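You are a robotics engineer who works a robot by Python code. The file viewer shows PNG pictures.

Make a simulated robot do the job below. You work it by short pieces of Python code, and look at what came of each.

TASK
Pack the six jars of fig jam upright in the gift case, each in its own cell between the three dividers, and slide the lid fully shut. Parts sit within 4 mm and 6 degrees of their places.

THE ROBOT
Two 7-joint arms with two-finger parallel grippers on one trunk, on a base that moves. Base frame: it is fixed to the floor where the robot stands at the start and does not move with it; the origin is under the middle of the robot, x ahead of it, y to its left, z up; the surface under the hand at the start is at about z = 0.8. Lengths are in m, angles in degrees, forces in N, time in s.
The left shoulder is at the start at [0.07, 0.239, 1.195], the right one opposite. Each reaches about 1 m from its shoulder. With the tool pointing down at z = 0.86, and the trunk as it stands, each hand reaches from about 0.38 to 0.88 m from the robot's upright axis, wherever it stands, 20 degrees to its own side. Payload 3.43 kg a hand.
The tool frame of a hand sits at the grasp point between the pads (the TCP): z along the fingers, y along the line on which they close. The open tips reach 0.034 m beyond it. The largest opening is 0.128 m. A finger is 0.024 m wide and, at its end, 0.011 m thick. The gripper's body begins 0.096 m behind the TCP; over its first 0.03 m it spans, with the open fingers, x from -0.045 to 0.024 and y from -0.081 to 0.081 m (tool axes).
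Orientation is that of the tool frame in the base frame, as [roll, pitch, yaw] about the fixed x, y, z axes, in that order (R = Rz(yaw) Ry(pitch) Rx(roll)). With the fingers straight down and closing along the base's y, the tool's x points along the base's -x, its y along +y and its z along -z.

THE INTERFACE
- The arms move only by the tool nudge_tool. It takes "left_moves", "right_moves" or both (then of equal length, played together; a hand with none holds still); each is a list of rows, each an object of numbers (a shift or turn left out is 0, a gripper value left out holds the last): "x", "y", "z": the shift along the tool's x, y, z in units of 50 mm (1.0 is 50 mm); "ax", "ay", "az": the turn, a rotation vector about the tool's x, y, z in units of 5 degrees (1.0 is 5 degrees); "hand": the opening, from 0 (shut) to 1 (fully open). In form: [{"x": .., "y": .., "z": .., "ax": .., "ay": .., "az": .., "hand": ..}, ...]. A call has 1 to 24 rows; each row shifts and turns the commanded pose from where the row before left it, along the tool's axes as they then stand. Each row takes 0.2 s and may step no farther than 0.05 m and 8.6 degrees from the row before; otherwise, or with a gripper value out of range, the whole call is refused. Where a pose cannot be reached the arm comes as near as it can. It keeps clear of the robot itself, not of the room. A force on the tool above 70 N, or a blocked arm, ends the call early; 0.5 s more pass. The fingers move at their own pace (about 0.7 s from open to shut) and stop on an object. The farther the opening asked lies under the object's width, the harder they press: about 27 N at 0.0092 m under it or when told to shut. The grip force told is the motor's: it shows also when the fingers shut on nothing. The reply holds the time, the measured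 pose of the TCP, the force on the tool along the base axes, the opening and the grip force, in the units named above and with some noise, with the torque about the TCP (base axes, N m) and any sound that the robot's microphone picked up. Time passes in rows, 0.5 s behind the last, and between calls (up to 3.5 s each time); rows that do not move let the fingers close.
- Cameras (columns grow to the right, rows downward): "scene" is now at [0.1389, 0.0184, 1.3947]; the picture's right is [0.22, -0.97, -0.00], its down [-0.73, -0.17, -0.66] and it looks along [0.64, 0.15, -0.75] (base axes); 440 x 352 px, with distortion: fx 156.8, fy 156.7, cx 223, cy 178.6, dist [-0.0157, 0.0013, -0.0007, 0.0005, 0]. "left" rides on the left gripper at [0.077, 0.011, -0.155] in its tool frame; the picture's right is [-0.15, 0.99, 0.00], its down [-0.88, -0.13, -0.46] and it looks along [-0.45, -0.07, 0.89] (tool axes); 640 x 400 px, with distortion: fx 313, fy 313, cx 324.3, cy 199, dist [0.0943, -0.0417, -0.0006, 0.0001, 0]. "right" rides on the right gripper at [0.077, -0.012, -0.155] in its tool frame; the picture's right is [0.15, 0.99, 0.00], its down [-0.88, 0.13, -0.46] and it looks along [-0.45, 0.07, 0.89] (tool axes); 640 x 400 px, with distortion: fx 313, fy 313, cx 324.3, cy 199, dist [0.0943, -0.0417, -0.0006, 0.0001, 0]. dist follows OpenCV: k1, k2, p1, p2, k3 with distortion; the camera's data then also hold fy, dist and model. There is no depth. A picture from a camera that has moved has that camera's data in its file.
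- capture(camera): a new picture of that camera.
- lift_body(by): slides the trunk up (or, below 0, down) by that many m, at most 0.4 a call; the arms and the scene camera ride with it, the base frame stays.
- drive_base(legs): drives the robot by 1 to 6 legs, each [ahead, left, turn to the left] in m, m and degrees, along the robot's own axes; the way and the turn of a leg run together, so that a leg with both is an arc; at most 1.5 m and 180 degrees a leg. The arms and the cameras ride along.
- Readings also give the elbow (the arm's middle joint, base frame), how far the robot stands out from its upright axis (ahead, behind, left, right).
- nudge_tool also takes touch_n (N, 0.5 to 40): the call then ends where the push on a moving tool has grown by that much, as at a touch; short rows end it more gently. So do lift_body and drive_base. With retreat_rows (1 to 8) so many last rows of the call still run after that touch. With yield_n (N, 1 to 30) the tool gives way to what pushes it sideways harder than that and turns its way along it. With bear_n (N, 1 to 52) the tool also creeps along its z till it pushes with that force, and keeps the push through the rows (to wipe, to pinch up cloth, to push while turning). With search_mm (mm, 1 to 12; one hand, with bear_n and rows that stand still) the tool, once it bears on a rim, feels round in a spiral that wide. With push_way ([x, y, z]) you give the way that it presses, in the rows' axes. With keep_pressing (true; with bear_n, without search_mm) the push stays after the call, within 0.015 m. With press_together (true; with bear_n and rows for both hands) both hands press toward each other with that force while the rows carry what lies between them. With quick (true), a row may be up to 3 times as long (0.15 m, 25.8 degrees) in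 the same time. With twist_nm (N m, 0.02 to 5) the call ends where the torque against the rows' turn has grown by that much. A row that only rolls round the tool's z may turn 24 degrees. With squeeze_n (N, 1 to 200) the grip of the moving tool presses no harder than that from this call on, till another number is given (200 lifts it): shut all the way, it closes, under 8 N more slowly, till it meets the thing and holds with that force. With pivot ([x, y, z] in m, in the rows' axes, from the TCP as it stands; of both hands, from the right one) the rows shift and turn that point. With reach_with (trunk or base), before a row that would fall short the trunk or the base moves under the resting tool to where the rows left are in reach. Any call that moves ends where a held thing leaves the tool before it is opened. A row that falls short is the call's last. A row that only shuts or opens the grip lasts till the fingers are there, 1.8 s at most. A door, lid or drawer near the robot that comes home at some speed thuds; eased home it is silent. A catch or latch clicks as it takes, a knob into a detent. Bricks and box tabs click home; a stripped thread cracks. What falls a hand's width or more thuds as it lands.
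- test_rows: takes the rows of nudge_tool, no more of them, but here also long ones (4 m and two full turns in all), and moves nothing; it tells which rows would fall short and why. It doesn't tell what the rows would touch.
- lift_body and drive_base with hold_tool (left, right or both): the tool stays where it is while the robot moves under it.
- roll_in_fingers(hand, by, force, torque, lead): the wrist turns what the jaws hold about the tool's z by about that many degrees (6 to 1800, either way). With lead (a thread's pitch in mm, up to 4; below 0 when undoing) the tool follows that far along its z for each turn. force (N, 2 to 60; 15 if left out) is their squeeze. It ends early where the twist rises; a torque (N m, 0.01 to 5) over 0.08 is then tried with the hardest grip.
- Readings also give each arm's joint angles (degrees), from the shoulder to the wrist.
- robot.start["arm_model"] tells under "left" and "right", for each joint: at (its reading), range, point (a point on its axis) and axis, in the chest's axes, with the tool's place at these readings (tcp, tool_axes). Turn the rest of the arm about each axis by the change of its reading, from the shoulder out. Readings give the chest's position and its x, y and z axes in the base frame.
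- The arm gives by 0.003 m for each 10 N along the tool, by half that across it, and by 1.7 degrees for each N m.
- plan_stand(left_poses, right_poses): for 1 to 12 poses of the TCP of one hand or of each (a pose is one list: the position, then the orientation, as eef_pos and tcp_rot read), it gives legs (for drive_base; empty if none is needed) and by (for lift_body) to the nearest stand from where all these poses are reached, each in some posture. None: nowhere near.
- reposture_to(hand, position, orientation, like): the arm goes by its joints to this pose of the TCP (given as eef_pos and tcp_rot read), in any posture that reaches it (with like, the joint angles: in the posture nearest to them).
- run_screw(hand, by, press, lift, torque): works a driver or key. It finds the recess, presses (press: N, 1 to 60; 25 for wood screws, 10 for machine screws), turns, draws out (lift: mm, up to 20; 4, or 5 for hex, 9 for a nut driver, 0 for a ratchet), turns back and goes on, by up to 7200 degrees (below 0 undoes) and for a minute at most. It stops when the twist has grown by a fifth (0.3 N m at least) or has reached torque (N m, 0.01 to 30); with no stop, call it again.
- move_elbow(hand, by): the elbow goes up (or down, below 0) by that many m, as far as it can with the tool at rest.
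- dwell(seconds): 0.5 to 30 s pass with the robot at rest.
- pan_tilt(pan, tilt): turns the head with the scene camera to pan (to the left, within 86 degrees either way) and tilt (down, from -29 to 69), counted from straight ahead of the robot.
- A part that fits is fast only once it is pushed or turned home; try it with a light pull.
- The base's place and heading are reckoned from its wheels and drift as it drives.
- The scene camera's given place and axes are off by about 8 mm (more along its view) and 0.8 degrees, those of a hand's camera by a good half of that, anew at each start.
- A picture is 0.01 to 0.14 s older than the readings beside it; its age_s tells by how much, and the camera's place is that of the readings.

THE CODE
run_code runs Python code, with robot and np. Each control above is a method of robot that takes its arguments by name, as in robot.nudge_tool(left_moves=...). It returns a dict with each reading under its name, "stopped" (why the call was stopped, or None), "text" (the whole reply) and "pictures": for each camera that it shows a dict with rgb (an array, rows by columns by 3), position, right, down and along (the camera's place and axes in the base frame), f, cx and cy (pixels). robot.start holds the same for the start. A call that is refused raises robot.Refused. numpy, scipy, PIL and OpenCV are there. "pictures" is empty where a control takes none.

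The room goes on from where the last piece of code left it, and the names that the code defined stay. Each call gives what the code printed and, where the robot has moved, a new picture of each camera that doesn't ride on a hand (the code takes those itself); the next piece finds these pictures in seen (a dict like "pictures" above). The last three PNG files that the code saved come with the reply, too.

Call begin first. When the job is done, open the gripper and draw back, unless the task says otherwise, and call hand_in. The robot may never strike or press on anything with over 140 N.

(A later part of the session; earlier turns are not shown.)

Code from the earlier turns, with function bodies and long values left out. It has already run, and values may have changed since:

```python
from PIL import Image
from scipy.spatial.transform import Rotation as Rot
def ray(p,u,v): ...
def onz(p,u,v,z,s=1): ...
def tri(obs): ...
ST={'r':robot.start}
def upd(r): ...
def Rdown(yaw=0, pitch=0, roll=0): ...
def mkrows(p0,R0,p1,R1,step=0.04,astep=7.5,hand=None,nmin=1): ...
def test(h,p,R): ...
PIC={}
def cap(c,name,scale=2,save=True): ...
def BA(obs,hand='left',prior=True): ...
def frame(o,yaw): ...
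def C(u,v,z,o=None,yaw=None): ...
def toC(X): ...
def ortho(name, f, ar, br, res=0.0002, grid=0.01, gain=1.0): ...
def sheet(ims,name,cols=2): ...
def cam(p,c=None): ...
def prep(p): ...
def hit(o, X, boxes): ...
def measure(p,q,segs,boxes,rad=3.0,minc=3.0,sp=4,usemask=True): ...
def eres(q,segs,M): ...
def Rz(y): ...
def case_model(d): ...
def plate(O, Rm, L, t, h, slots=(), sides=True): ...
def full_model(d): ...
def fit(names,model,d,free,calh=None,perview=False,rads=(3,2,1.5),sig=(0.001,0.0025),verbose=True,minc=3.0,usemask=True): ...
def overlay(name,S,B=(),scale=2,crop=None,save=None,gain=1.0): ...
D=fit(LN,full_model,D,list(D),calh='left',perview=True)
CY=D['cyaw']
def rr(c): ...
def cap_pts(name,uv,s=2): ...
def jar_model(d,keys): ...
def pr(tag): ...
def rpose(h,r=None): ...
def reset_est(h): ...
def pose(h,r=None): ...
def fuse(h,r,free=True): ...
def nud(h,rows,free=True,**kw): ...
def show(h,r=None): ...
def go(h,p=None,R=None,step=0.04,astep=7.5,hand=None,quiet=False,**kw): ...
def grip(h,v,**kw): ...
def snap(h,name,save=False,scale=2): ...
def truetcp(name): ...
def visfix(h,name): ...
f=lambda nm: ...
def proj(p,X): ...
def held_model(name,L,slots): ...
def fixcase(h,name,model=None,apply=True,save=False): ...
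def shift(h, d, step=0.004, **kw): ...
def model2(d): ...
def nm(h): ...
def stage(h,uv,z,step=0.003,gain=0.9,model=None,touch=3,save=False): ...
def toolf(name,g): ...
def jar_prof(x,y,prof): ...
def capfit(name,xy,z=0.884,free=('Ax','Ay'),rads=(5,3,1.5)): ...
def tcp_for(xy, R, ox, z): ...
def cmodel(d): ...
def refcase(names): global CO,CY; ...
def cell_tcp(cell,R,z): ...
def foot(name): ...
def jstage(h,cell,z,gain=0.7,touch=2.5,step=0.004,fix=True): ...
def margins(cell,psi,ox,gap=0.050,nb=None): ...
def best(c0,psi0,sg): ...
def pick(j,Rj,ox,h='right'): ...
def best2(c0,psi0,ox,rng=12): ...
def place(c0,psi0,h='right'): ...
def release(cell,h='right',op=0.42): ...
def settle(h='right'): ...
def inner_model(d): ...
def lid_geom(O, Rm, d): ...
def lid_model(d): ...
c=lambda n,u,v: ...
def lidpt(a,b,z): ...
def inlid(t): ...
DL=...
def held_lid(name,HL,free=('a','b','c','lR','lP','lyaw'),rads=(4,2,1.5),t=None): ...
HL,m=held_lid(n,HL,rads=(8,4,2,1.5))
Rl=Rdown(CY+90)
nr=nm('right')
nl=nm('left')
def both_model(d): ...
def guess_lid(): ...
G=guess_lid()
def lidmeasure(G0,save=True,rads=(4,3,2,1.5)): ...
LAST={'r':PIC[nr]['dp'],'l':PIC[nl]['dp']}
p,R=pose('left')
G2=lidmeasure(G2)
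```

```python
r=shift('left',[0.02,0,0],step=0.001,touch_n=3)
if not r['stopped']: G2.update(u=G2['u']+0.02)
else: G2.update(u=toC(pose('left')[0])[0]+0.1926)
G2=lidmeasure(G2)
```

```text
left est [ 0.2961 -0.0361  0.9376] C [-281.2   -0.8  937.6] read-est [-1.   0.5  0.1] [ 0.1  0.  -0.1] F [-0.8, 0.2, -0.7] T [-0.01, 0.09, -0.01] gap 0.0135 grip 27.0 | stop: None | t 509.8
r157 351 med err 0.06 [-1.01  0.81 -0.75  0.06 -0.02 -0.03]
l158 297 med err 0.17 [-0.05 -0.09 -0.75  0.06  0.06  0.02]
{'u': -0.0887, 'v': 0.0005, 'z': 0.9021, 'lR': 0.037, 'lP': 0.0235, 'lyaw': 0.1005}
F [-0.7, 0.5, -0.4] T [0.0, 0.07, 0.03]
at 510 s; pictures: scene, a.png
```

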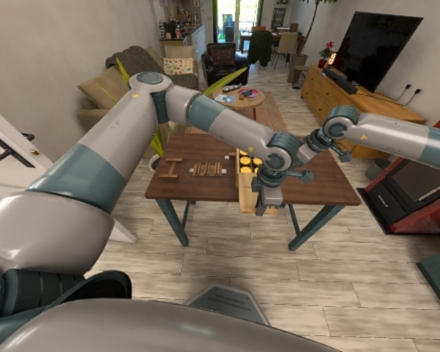

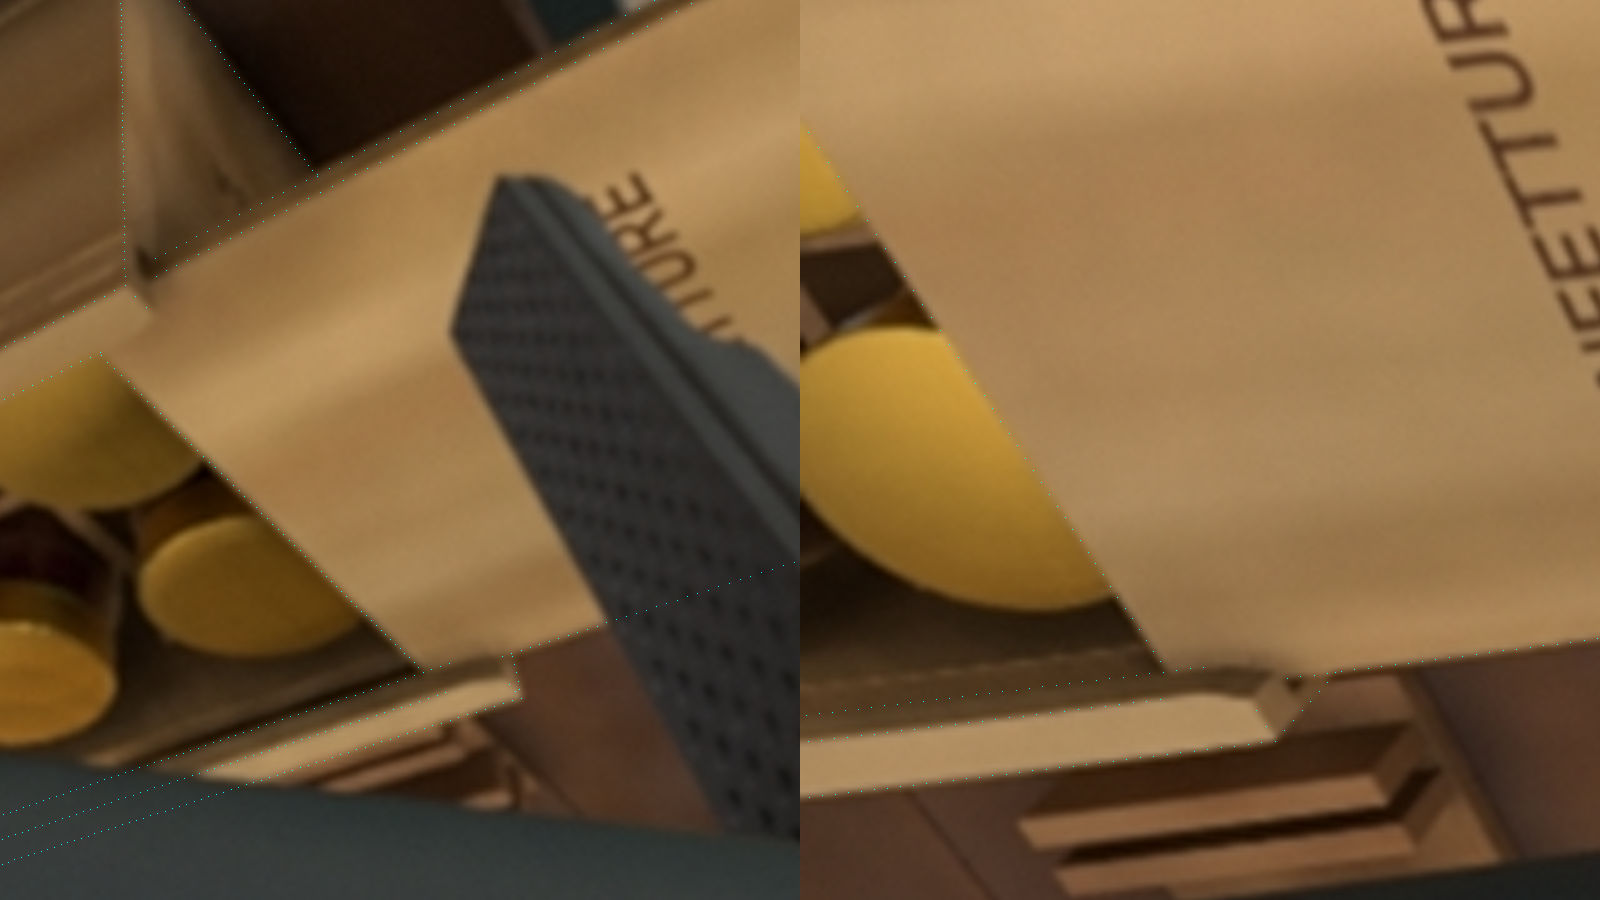

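```python
go('right',C(-0.10,-0.2,1.02),quiet=True)
go('right',C(0.10,-0.17,1.02),Rdown(CY+45,10))
for k in range(4):
    r=shift('left',[0.042,0,0],step=0.003,touch_n=6)
    if r['stopped']: break
    F=np.array(r['left_contact_force'])
    if np.linalg.norm(F)>6: break
nl=nm('left');snap('left',nl,True);show('left')
nr=nm('right');cap('right',nr)
```

```text
!! estimate off right [-17.1  33.9 -25.7] [0.22 0.03 0.06]
  !! estimate off right [-206.9  -32.1  -26.3] [ 6.88 -4.47  0.06]
right est [ 0.4951 -0.1645  0.9937] C [-109.3 -163.5  993.7] read-est [0. 0. 0.] [0. 0. 0.] F [0.2, 0.9, 0.4] T [0.03, -0.04, -0.04] gap 0.1277 grip 0.0 | stop: None | t 512.0
   >> right hand out of reach, approached as far as the arm can: row 1 (row 1: joint 7 at its end (1 is at the shoulder); short by 0.035 m and 1.0 degrees)
left est [ 0.3376 -0.0285  0.9376] C [-239.1   -0.9  937.6] read-est [ 0.8 -0.5 -0.1] [ 0.1  0.  -0.1] F [0.2, 0.6, -0.6] T [-0.06, -0.02, -0.01] gap 0.0135 grip 26.8 | stop: None | t 515.2
left est [ 0.3788 -0.0206  0.9376] C [-197.1   -0.6  937.6] read-est [-0.6  1.3  0.4] [ 0.1  0.1 -0.1] F [-1.5, 0.7, -1.9] T [0.02, 0.06, -0.01] gap 0.0135 grip 27.0 | stop: None | t 518.6
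left est [ 0.42   -0.0126  0.9376] C [-155.1   -0.4  937.6] read-est [-0.2  1.6 -0.5] [ 0.1  0.1 -0.2] F [0.2, -0.3, -0.8] T [0.02, 0.08, 0.03] gap 0.0135 grip 27.0 | stop: None | t 521.8
left est [ 0.4614 -0.0047  0.9376] C [-113.    -0.3  937.6] read-est [0.4 0.8 0. ] [0.1 0.1 0. ] F [0.5, -0.3, -0.7] T [-0.03, 0.05, -0.02] gap 0.0135 grip 26.7 | stop: None | t 525.1
left est [ 0.4614 -0.0047  0.9376] C [-113.    -0.3  937.6] read-est [0.4 0.7 0.2] [0.1 0.1 0. ] F [1.0, 0.2, -1.1] T [0.0, 0.05, -0.03] gap 0.0135 grip 27.3 | stop: None | t 525.6
at 526 s; pictures: scene, l159.png, r160.png
```

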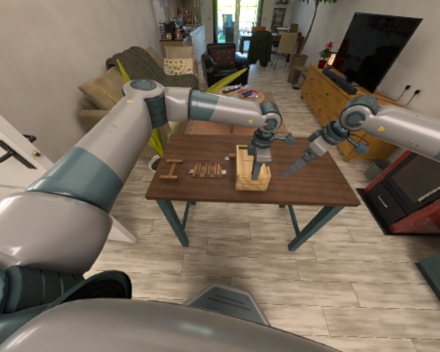

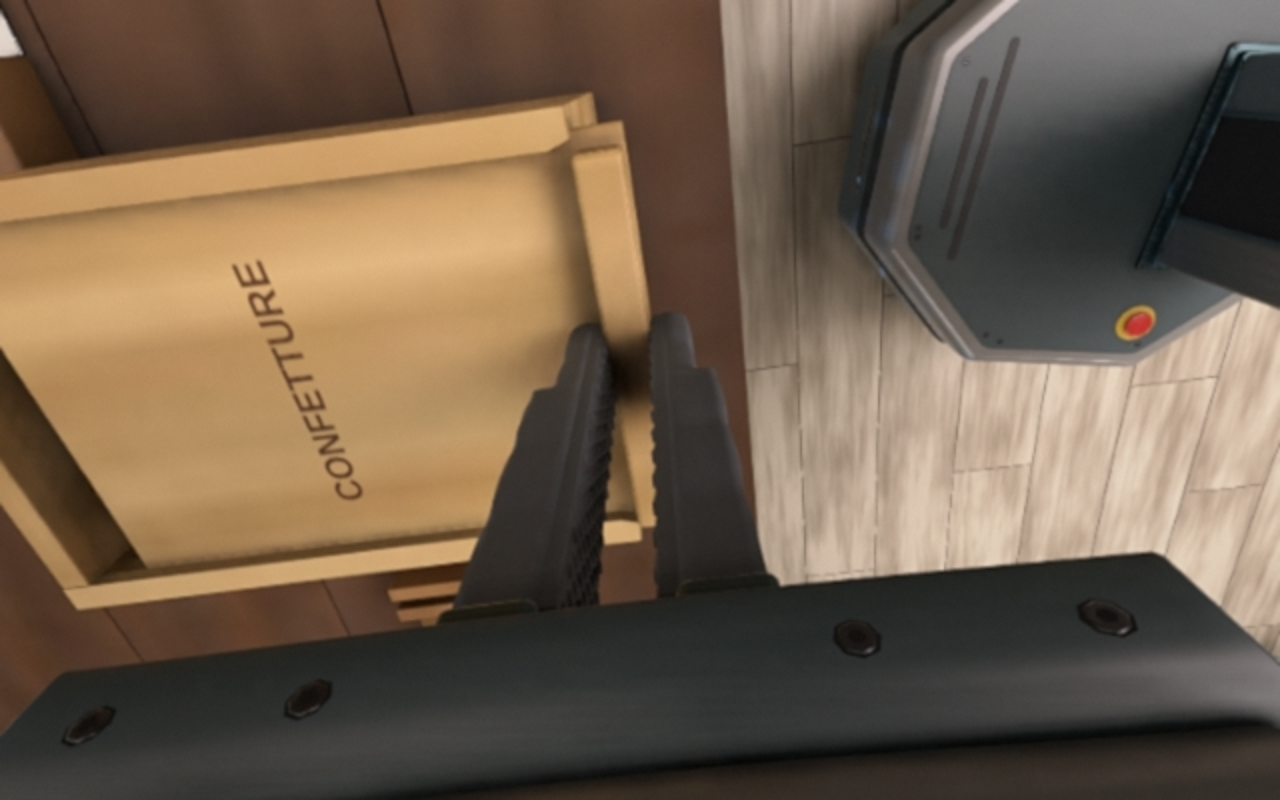

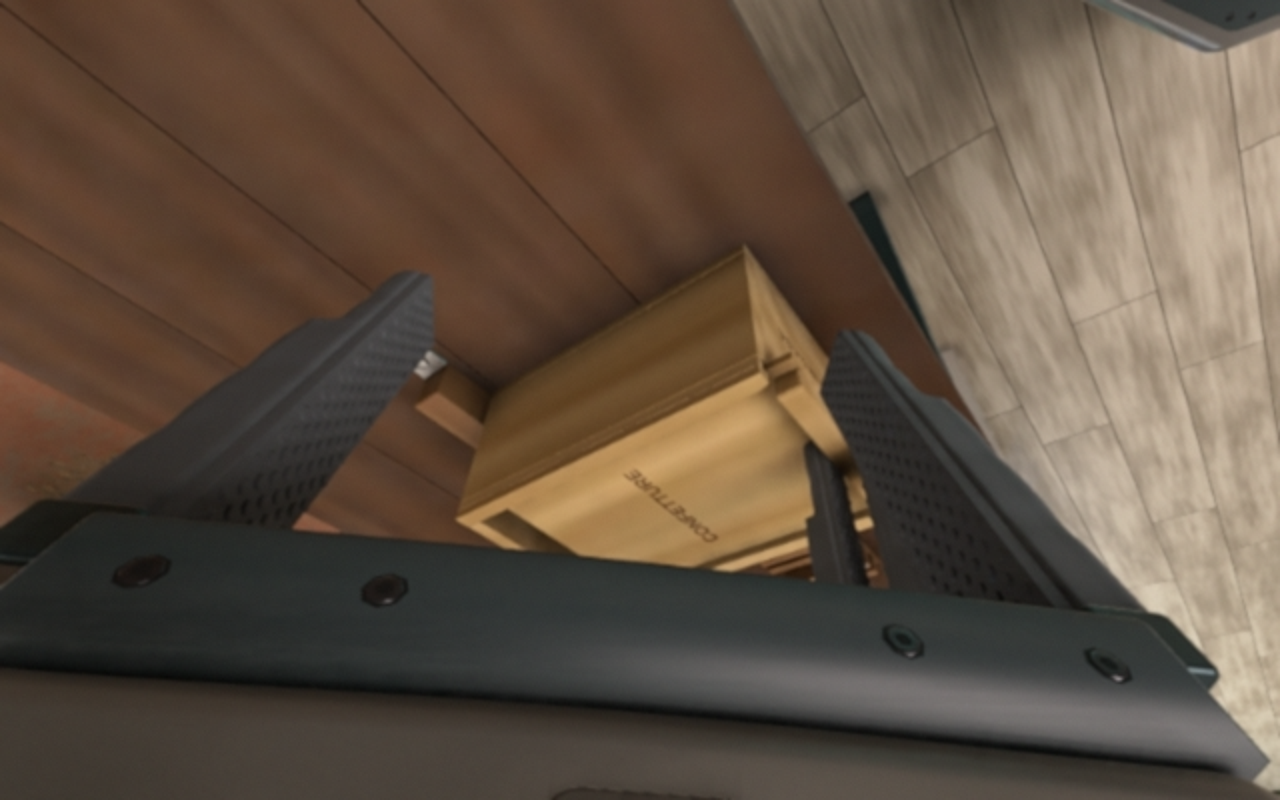

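```python
p,R=pose('right')
go('right',p+np.array([0.02,-0.08,0.03]),Rot.from_euler('z',-30,degrees=True)*R)
go('right',[0.52,-0.32,1.06],Rdown(0))
r=shift('left',[0.011,0,0],step=0.002,touch_n=6)
if not r['stopped']: r=shift('left',[0.009,0,0],step=0.0005,touch_n=6)
nl=nm('left');snap('left',nl,True);show('left')
```

```text
right est [ 0.5144 -0.244   1.0228] C [-104.9 -245.2 1022.8] read-est [-0.8  0.6 -1. ] [ 0.  -0.2 -0. ] F [0.5, 0.1, 0.9] T [-0.03, 0.03, 0.03] gap 0.1277 grip 0.0 | stop: None | t 526.9
right est [ 0.5203 -0.3198  1.0604] C [-113.  -320.8 1060.4] read-est [0.5 0.2 0.6] [-0.2  0.1 -0.1] F [0.8, 1.0, -0.6] T [0.0, -0.03, -0.04] gap 0.1277 grip 0.1 | stop: None | t 528.5
left est [ 0.4722 -0.0027  0.9376] C [-102.1   -0.3  937.6] read-est [-0.1 -0.   0.2] [0.1 0.1 0. ] F [0.4, -0.2, -0.5] T [0.04, 0.08, -0.03] gap 0.0135 grip 27.1 | stop: None | t 530.1
left est [ 0.4766 -0.0019  0.9376] C [-97.5  -0.3 937.6] read-est [-0.1  0.8 -0.9] [0.1 0.2 0. ] F [0.1, -0.1, -1.2] T [-0.01, 0.09, -0.09] gap 0.0135 grip 27.1 | stop: stopped in row 15 (left hand): the force on the tool changed by as much as was asked; the commanded pose now lies on the row's line, as far along as the tool got | t 533.5
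left est [ 0.4766 -0.0019  0.9376] C [-97.5  -0.3 937.6] read-est [-0.   0.8 -0.8] [0.1 0.2 0. ] F [-2.4, -1.0, -2.1] T [0.12, 0.16, -0.1] gap 0.0135 grip 27.2 | stop: None | t 534.0
at 534 s; pictures: scene, l161.png
```

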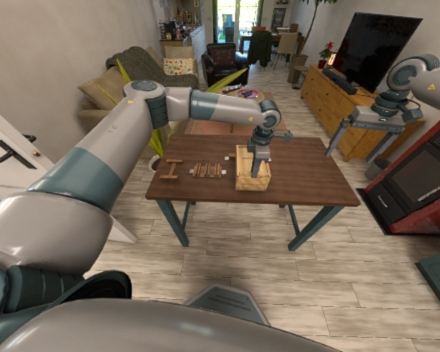

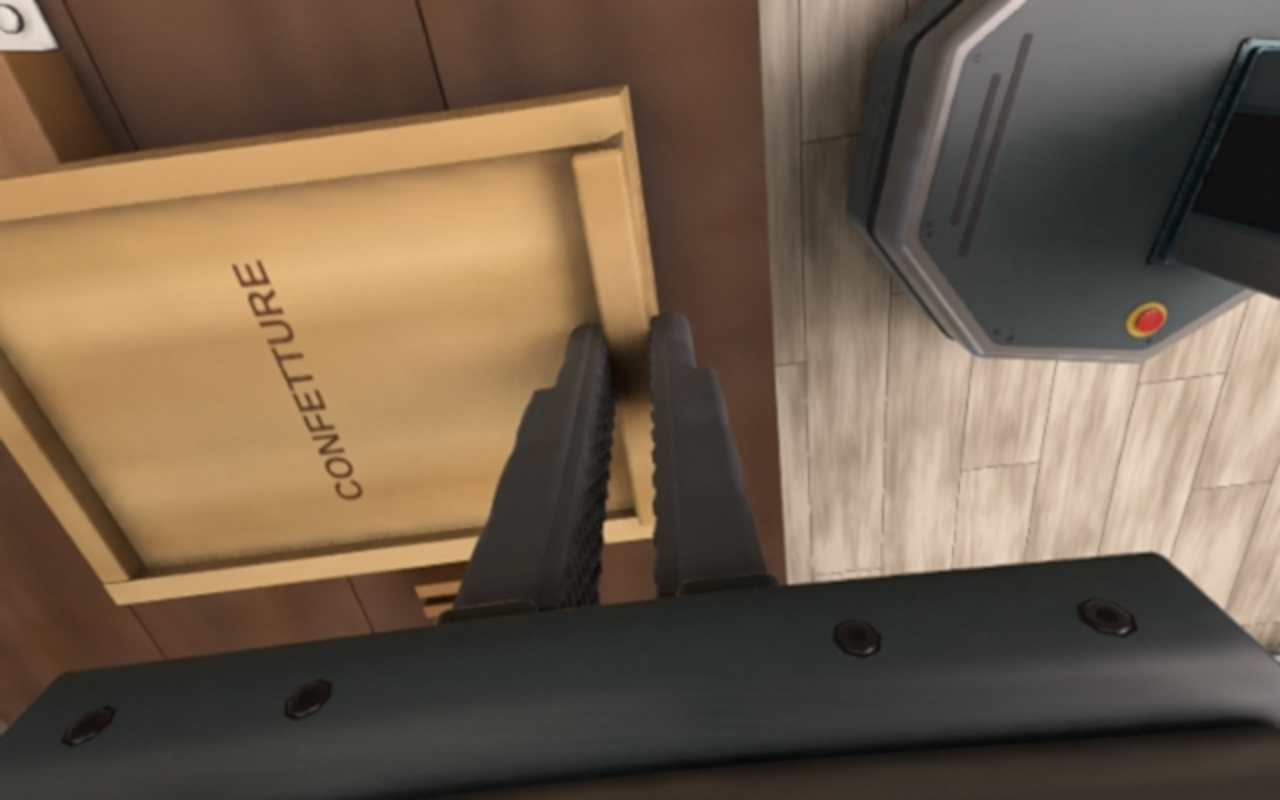

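```python
grip('left',0.22)
shift('left',[0,0,0.03],step=0.005,touch_n=3)
shift('left',[0,0,0.05],step=0.02,hand=1.0)
go('left',C(0.045,0.0,1.02),Rdown(CY,-20));n1=nm('left');snap('left',n1,True)
go('left',C(-0.05,0.0,1.0),Rdown(CY,5));n2=nm('left');snap('left',n2)
go('left',C(-0.06,-0.02,1.0),Rdown(CY+90,5));n3=nm('left');snap('left',n3,True)
refcase([n1,n2,n3])
G3=fit([n1,n2,n3],both_model,dict(u=0.095,v=0.,z=0.9012,lR=0.,lP=0.,lyaw=0.),['u','v','z','lP','lyaw'],perview=True,rads=(2,1.5))
sheet([ortho(n1,lambda a,b:C(b,a,0.9012),(0.08,-0.08),(0.07,0.115),0.00012,0.01),ortho(n2,lambda a,b:C(b,a,0.9012),(0.08,-0.08),(-0.12,-0.075),0.00012,0.01),ortho(n2,lambda a,b:C(b,a,0.9012),(0.08,-0.08),(0.07,0.115),0.00012,0.01)],'a',1)
```

```text
left est [ 0.4766 -0.0019  0.9376] C [-97.5  -0.3 937.6] read-est [ 0.8  1.1 -0.2] [-0.2 -0.2 -0.1] F [-0.8, 0.0, 0.1] T [-0.01, 0.01, -0.01] gap 0.0282 grip 0.1 | stop: None | t 534.9
left est [ 0.4769 -0.0016  0.9674] C [-97.2  -0.  967.4] read-est [ 0.1  0.8 -0.6] [-0.1 -0.1 -0.1] F [-0.1, -0.4, 0.0] T [-0.04, 0.02, -0.01] gap 0.0282 grip 0.0 | stop: None | t 536.9
left est [ 0.4765 -0.0012  1.0177] C [ -97.5    0.4 1017.7] read-est [-0.8  1.4  1.2] [-0.  -0.1 -0. ] F [-0.6, -0.2, 0.3] T [-0.03, 0.0, 0.03] gap 0.1277 grip 0.0 | stop: None | t 537.9
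  !! estimate off left [-9.  -1.4  0.5] [ 1.7  -1.2   8.75]
left est [0.6077 0.0232 1.0205] C [  35.9    0.3 1020.5] read-est [0. 0. 0.] [0. 0. 0.] F [-0.5, 0.0, -0.5] T [0.01, 0.0, 0.01] gap 0.1277 grip 0.0 | stop: None | t 541.0
   >> left hand out of reach, approached as far as the arm can: row 12 (row 12: the arm is stretched; short by 0.003 m and 2.0 degrees)
left est [0.5209 0.0073 0.9997] C [-52.3   0.6 999.7] read-est [-2.5  0.1 -0.4] [ 0.   0.  -0.1] F [0.0, 0.3, -0.1] T [0.02, 0.01, 0.01] gap 0.1277 grip 0.0 | stop: None | t 543.4
left est [ 0.5161 -0.0141  0.9999] C [-61.  -19.5 999.9] read-est [-1.1  0.3 -0. ] [-0.1  0.  -0. ] F [-0.5, 1.1, 0.6] T [-0.04, -0.02, -0.02] gap 0.1277 grip 0.0 | stop: None | t 547.0
case moved 1.2 1.2 0.06
l162 357 med err 0.16 [ 1.05 -0.21 -0.49 -0.02  0.03  0.05]
l163 428 med err 0.11 [-1.38  0.68 -0.75  0.1   0.02  0.04]
l164 427 med err 0.14 [ 0.06 -0.37 -0.61 -0.01 -0.02 -0.05]
{'u': 0.095, 'v': 0.0004, 'z': 0.9009, 'lP': -0.3222, 'lyaw': 0.1024}
at 547 s; pictures: scene, l162.png, l164.png, a.png
```

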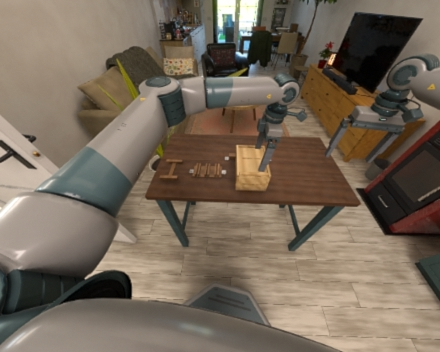

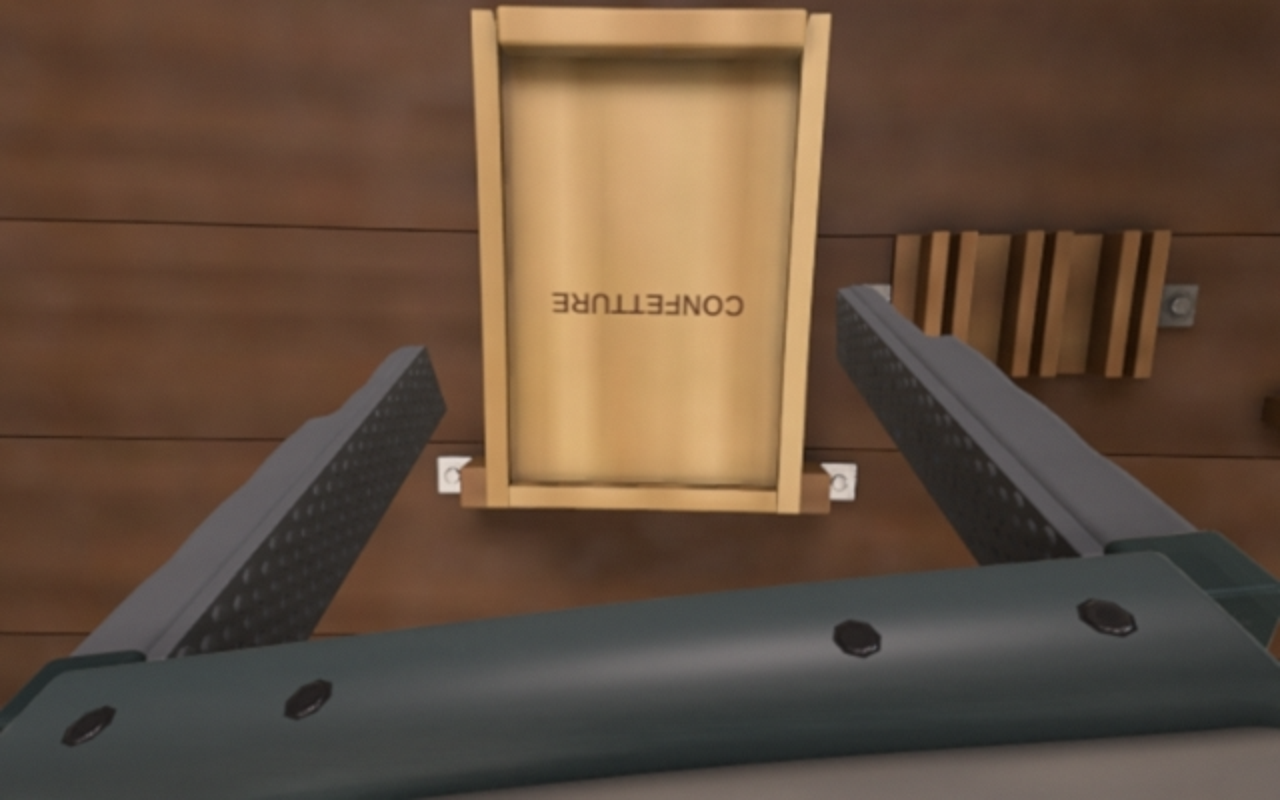

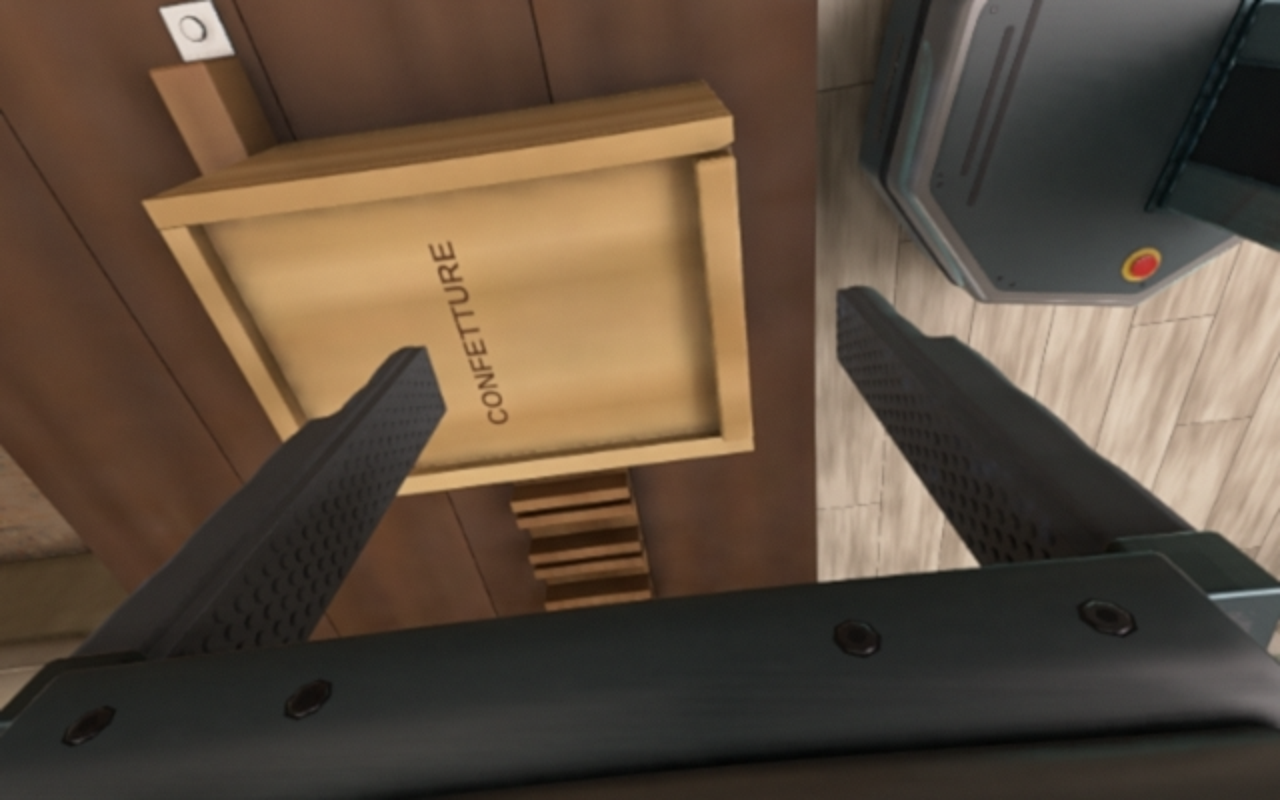

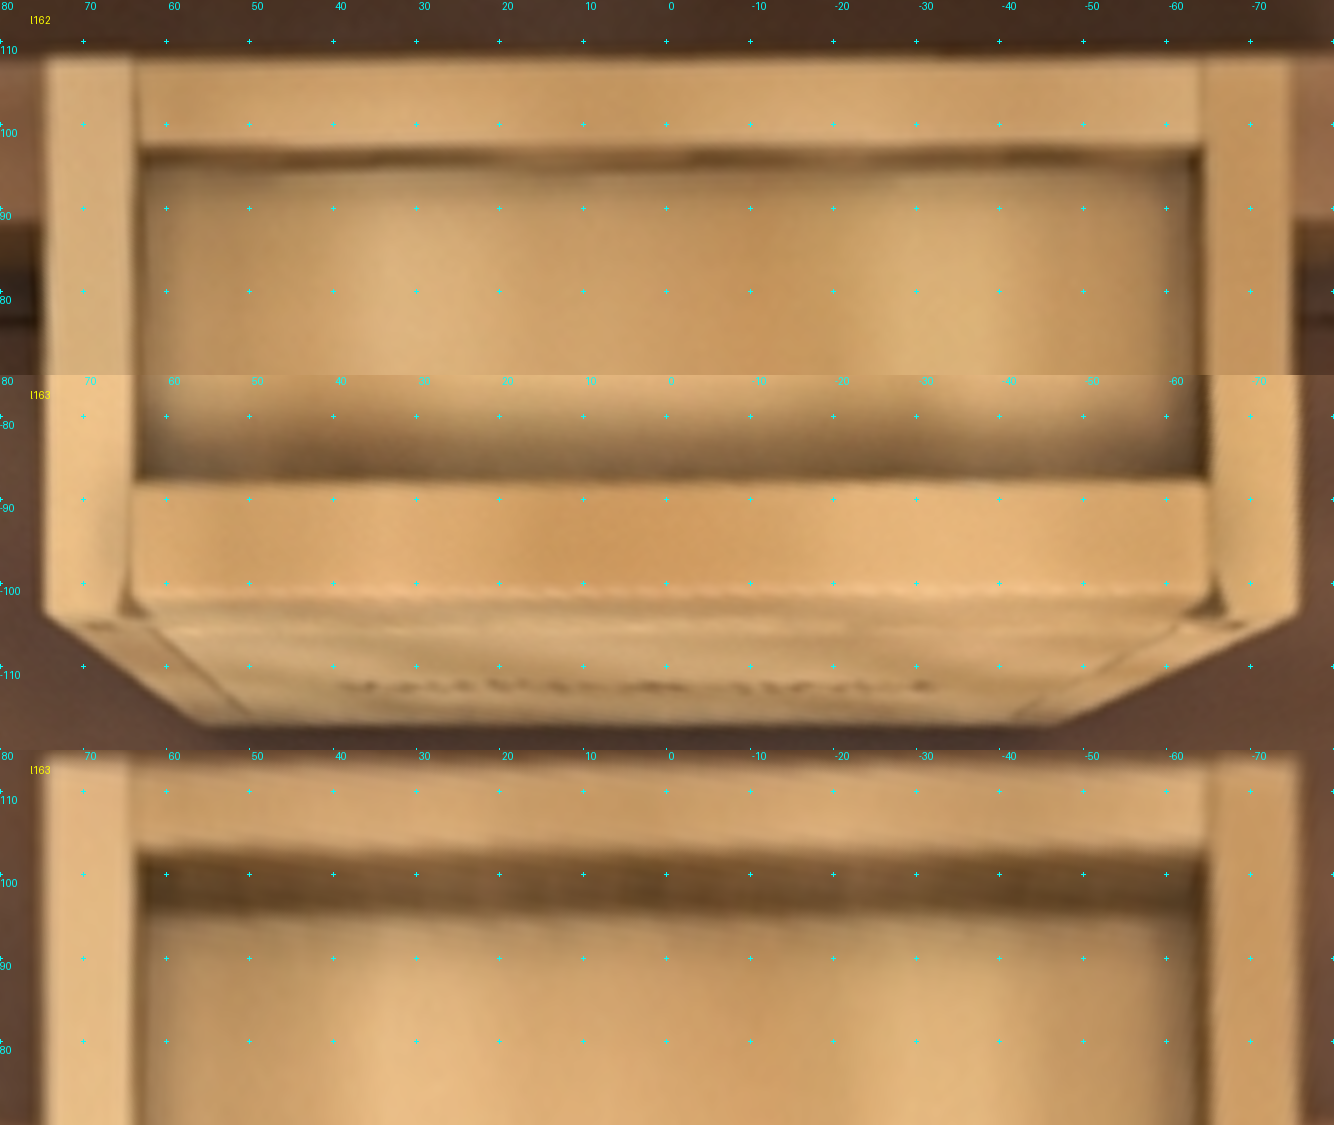

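```python
go('left',C(-0.08,0.0,1.10),Rdown(CY+60))
go('left',[0.40,0.28,1.12],Rdown(0),hand=1.0)
go('right',[0.42,-0.32,1.12],Rdown(0),hand=1.0)
upd(robot.dwell(seconds=2))
p=robot.capture(camera='scene')['pictures']['scene']
Image.fromarray(p['rgb'][110:230,120:380]).resize((1300,600),Image.LANCZOS).save('s.png')
show('left');show('right')
```

```text
left est [0.4938 0.0029 1.0995] C [ -81.2    0.4 1099.5] read-est [-1.9  0.3 -0.8] [-0.2 -0.1 -0.2] F [0.6, -1.0, 0.6] T [0.02, 0.02, 0.02] gap 0.1277 grip 0.0 | stop: None | t 548.9
left est [0.3995 0.2812 1.1206] C [-122.4  291.3 1120.6] read-est [-0.3  0.9  0.4] [-0.1 -0.1  0.1] F [0.6, 0.6, -0.4] T [-0.06, 0.05, 0.01] gap 0.1277 grip 0.0 | stop: None | t 551.5
right est [ 0.4209 -0.3192  1.1209] C [-212.3 -302.7 1120.9] read-est [1.9 1.6 1.8] [-0.4  0.2 -0.1] F [-0.3, 0.6, 0.1] T [-0.01, 0.02, -0.01] gap 0.1277 grip 0.0 | stop: None | t 553.6
left est [0.3995 0.2812 1.1206] C [-122.4  291.3 1120.6] read-est [-1.   0.1  1.3] [0.2 0.  0. ] F [-0.6, 0.3, -0.5] T [-0.01, 0.0, -0.01] gap 0.1277 grip 0.0 | stop: None | t 555.6
right est [ 0.4209 -0.3192  1.1209] C [-212.3 -302.7 1120.9] read-est [2.  1.9 0.8] [-0.4  0.2 -0.1] F [0.1, 0.2, 0.9] T [-0.03, 0.0, -0.01] gap 0.1277 grip 0.1 | stop: None | t 555.6
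at 556 s; pictures: scene, s.png
```

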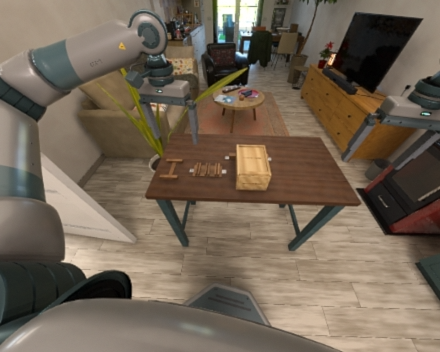

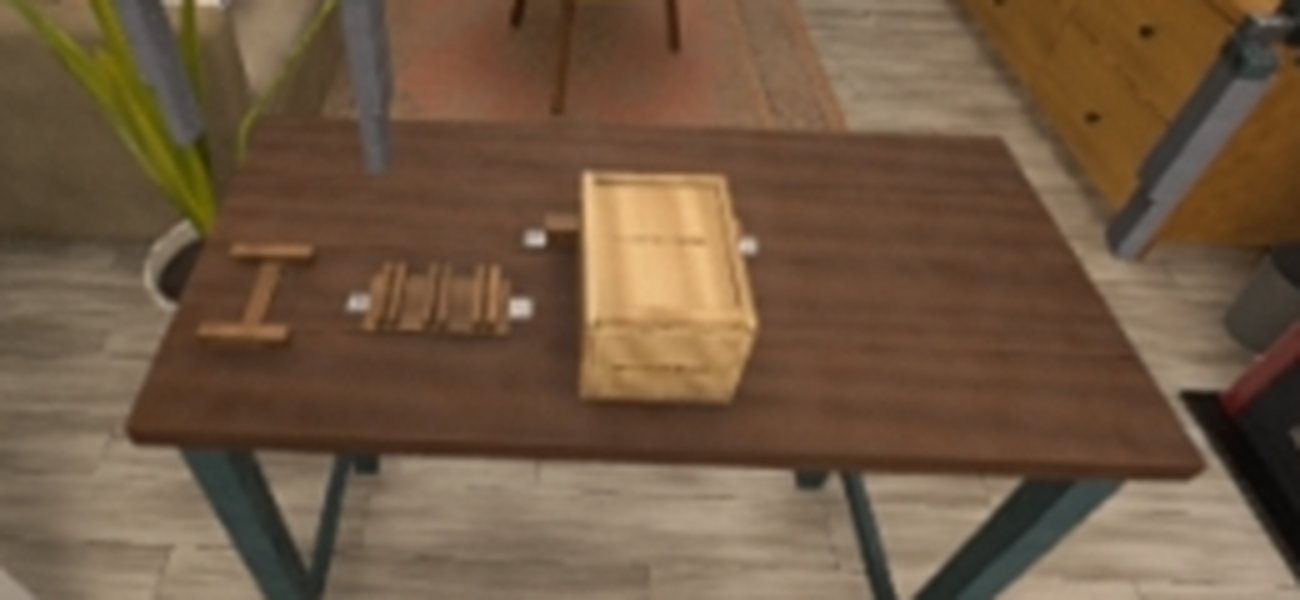

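Request:
hand_in()

```text
Handed in.
```

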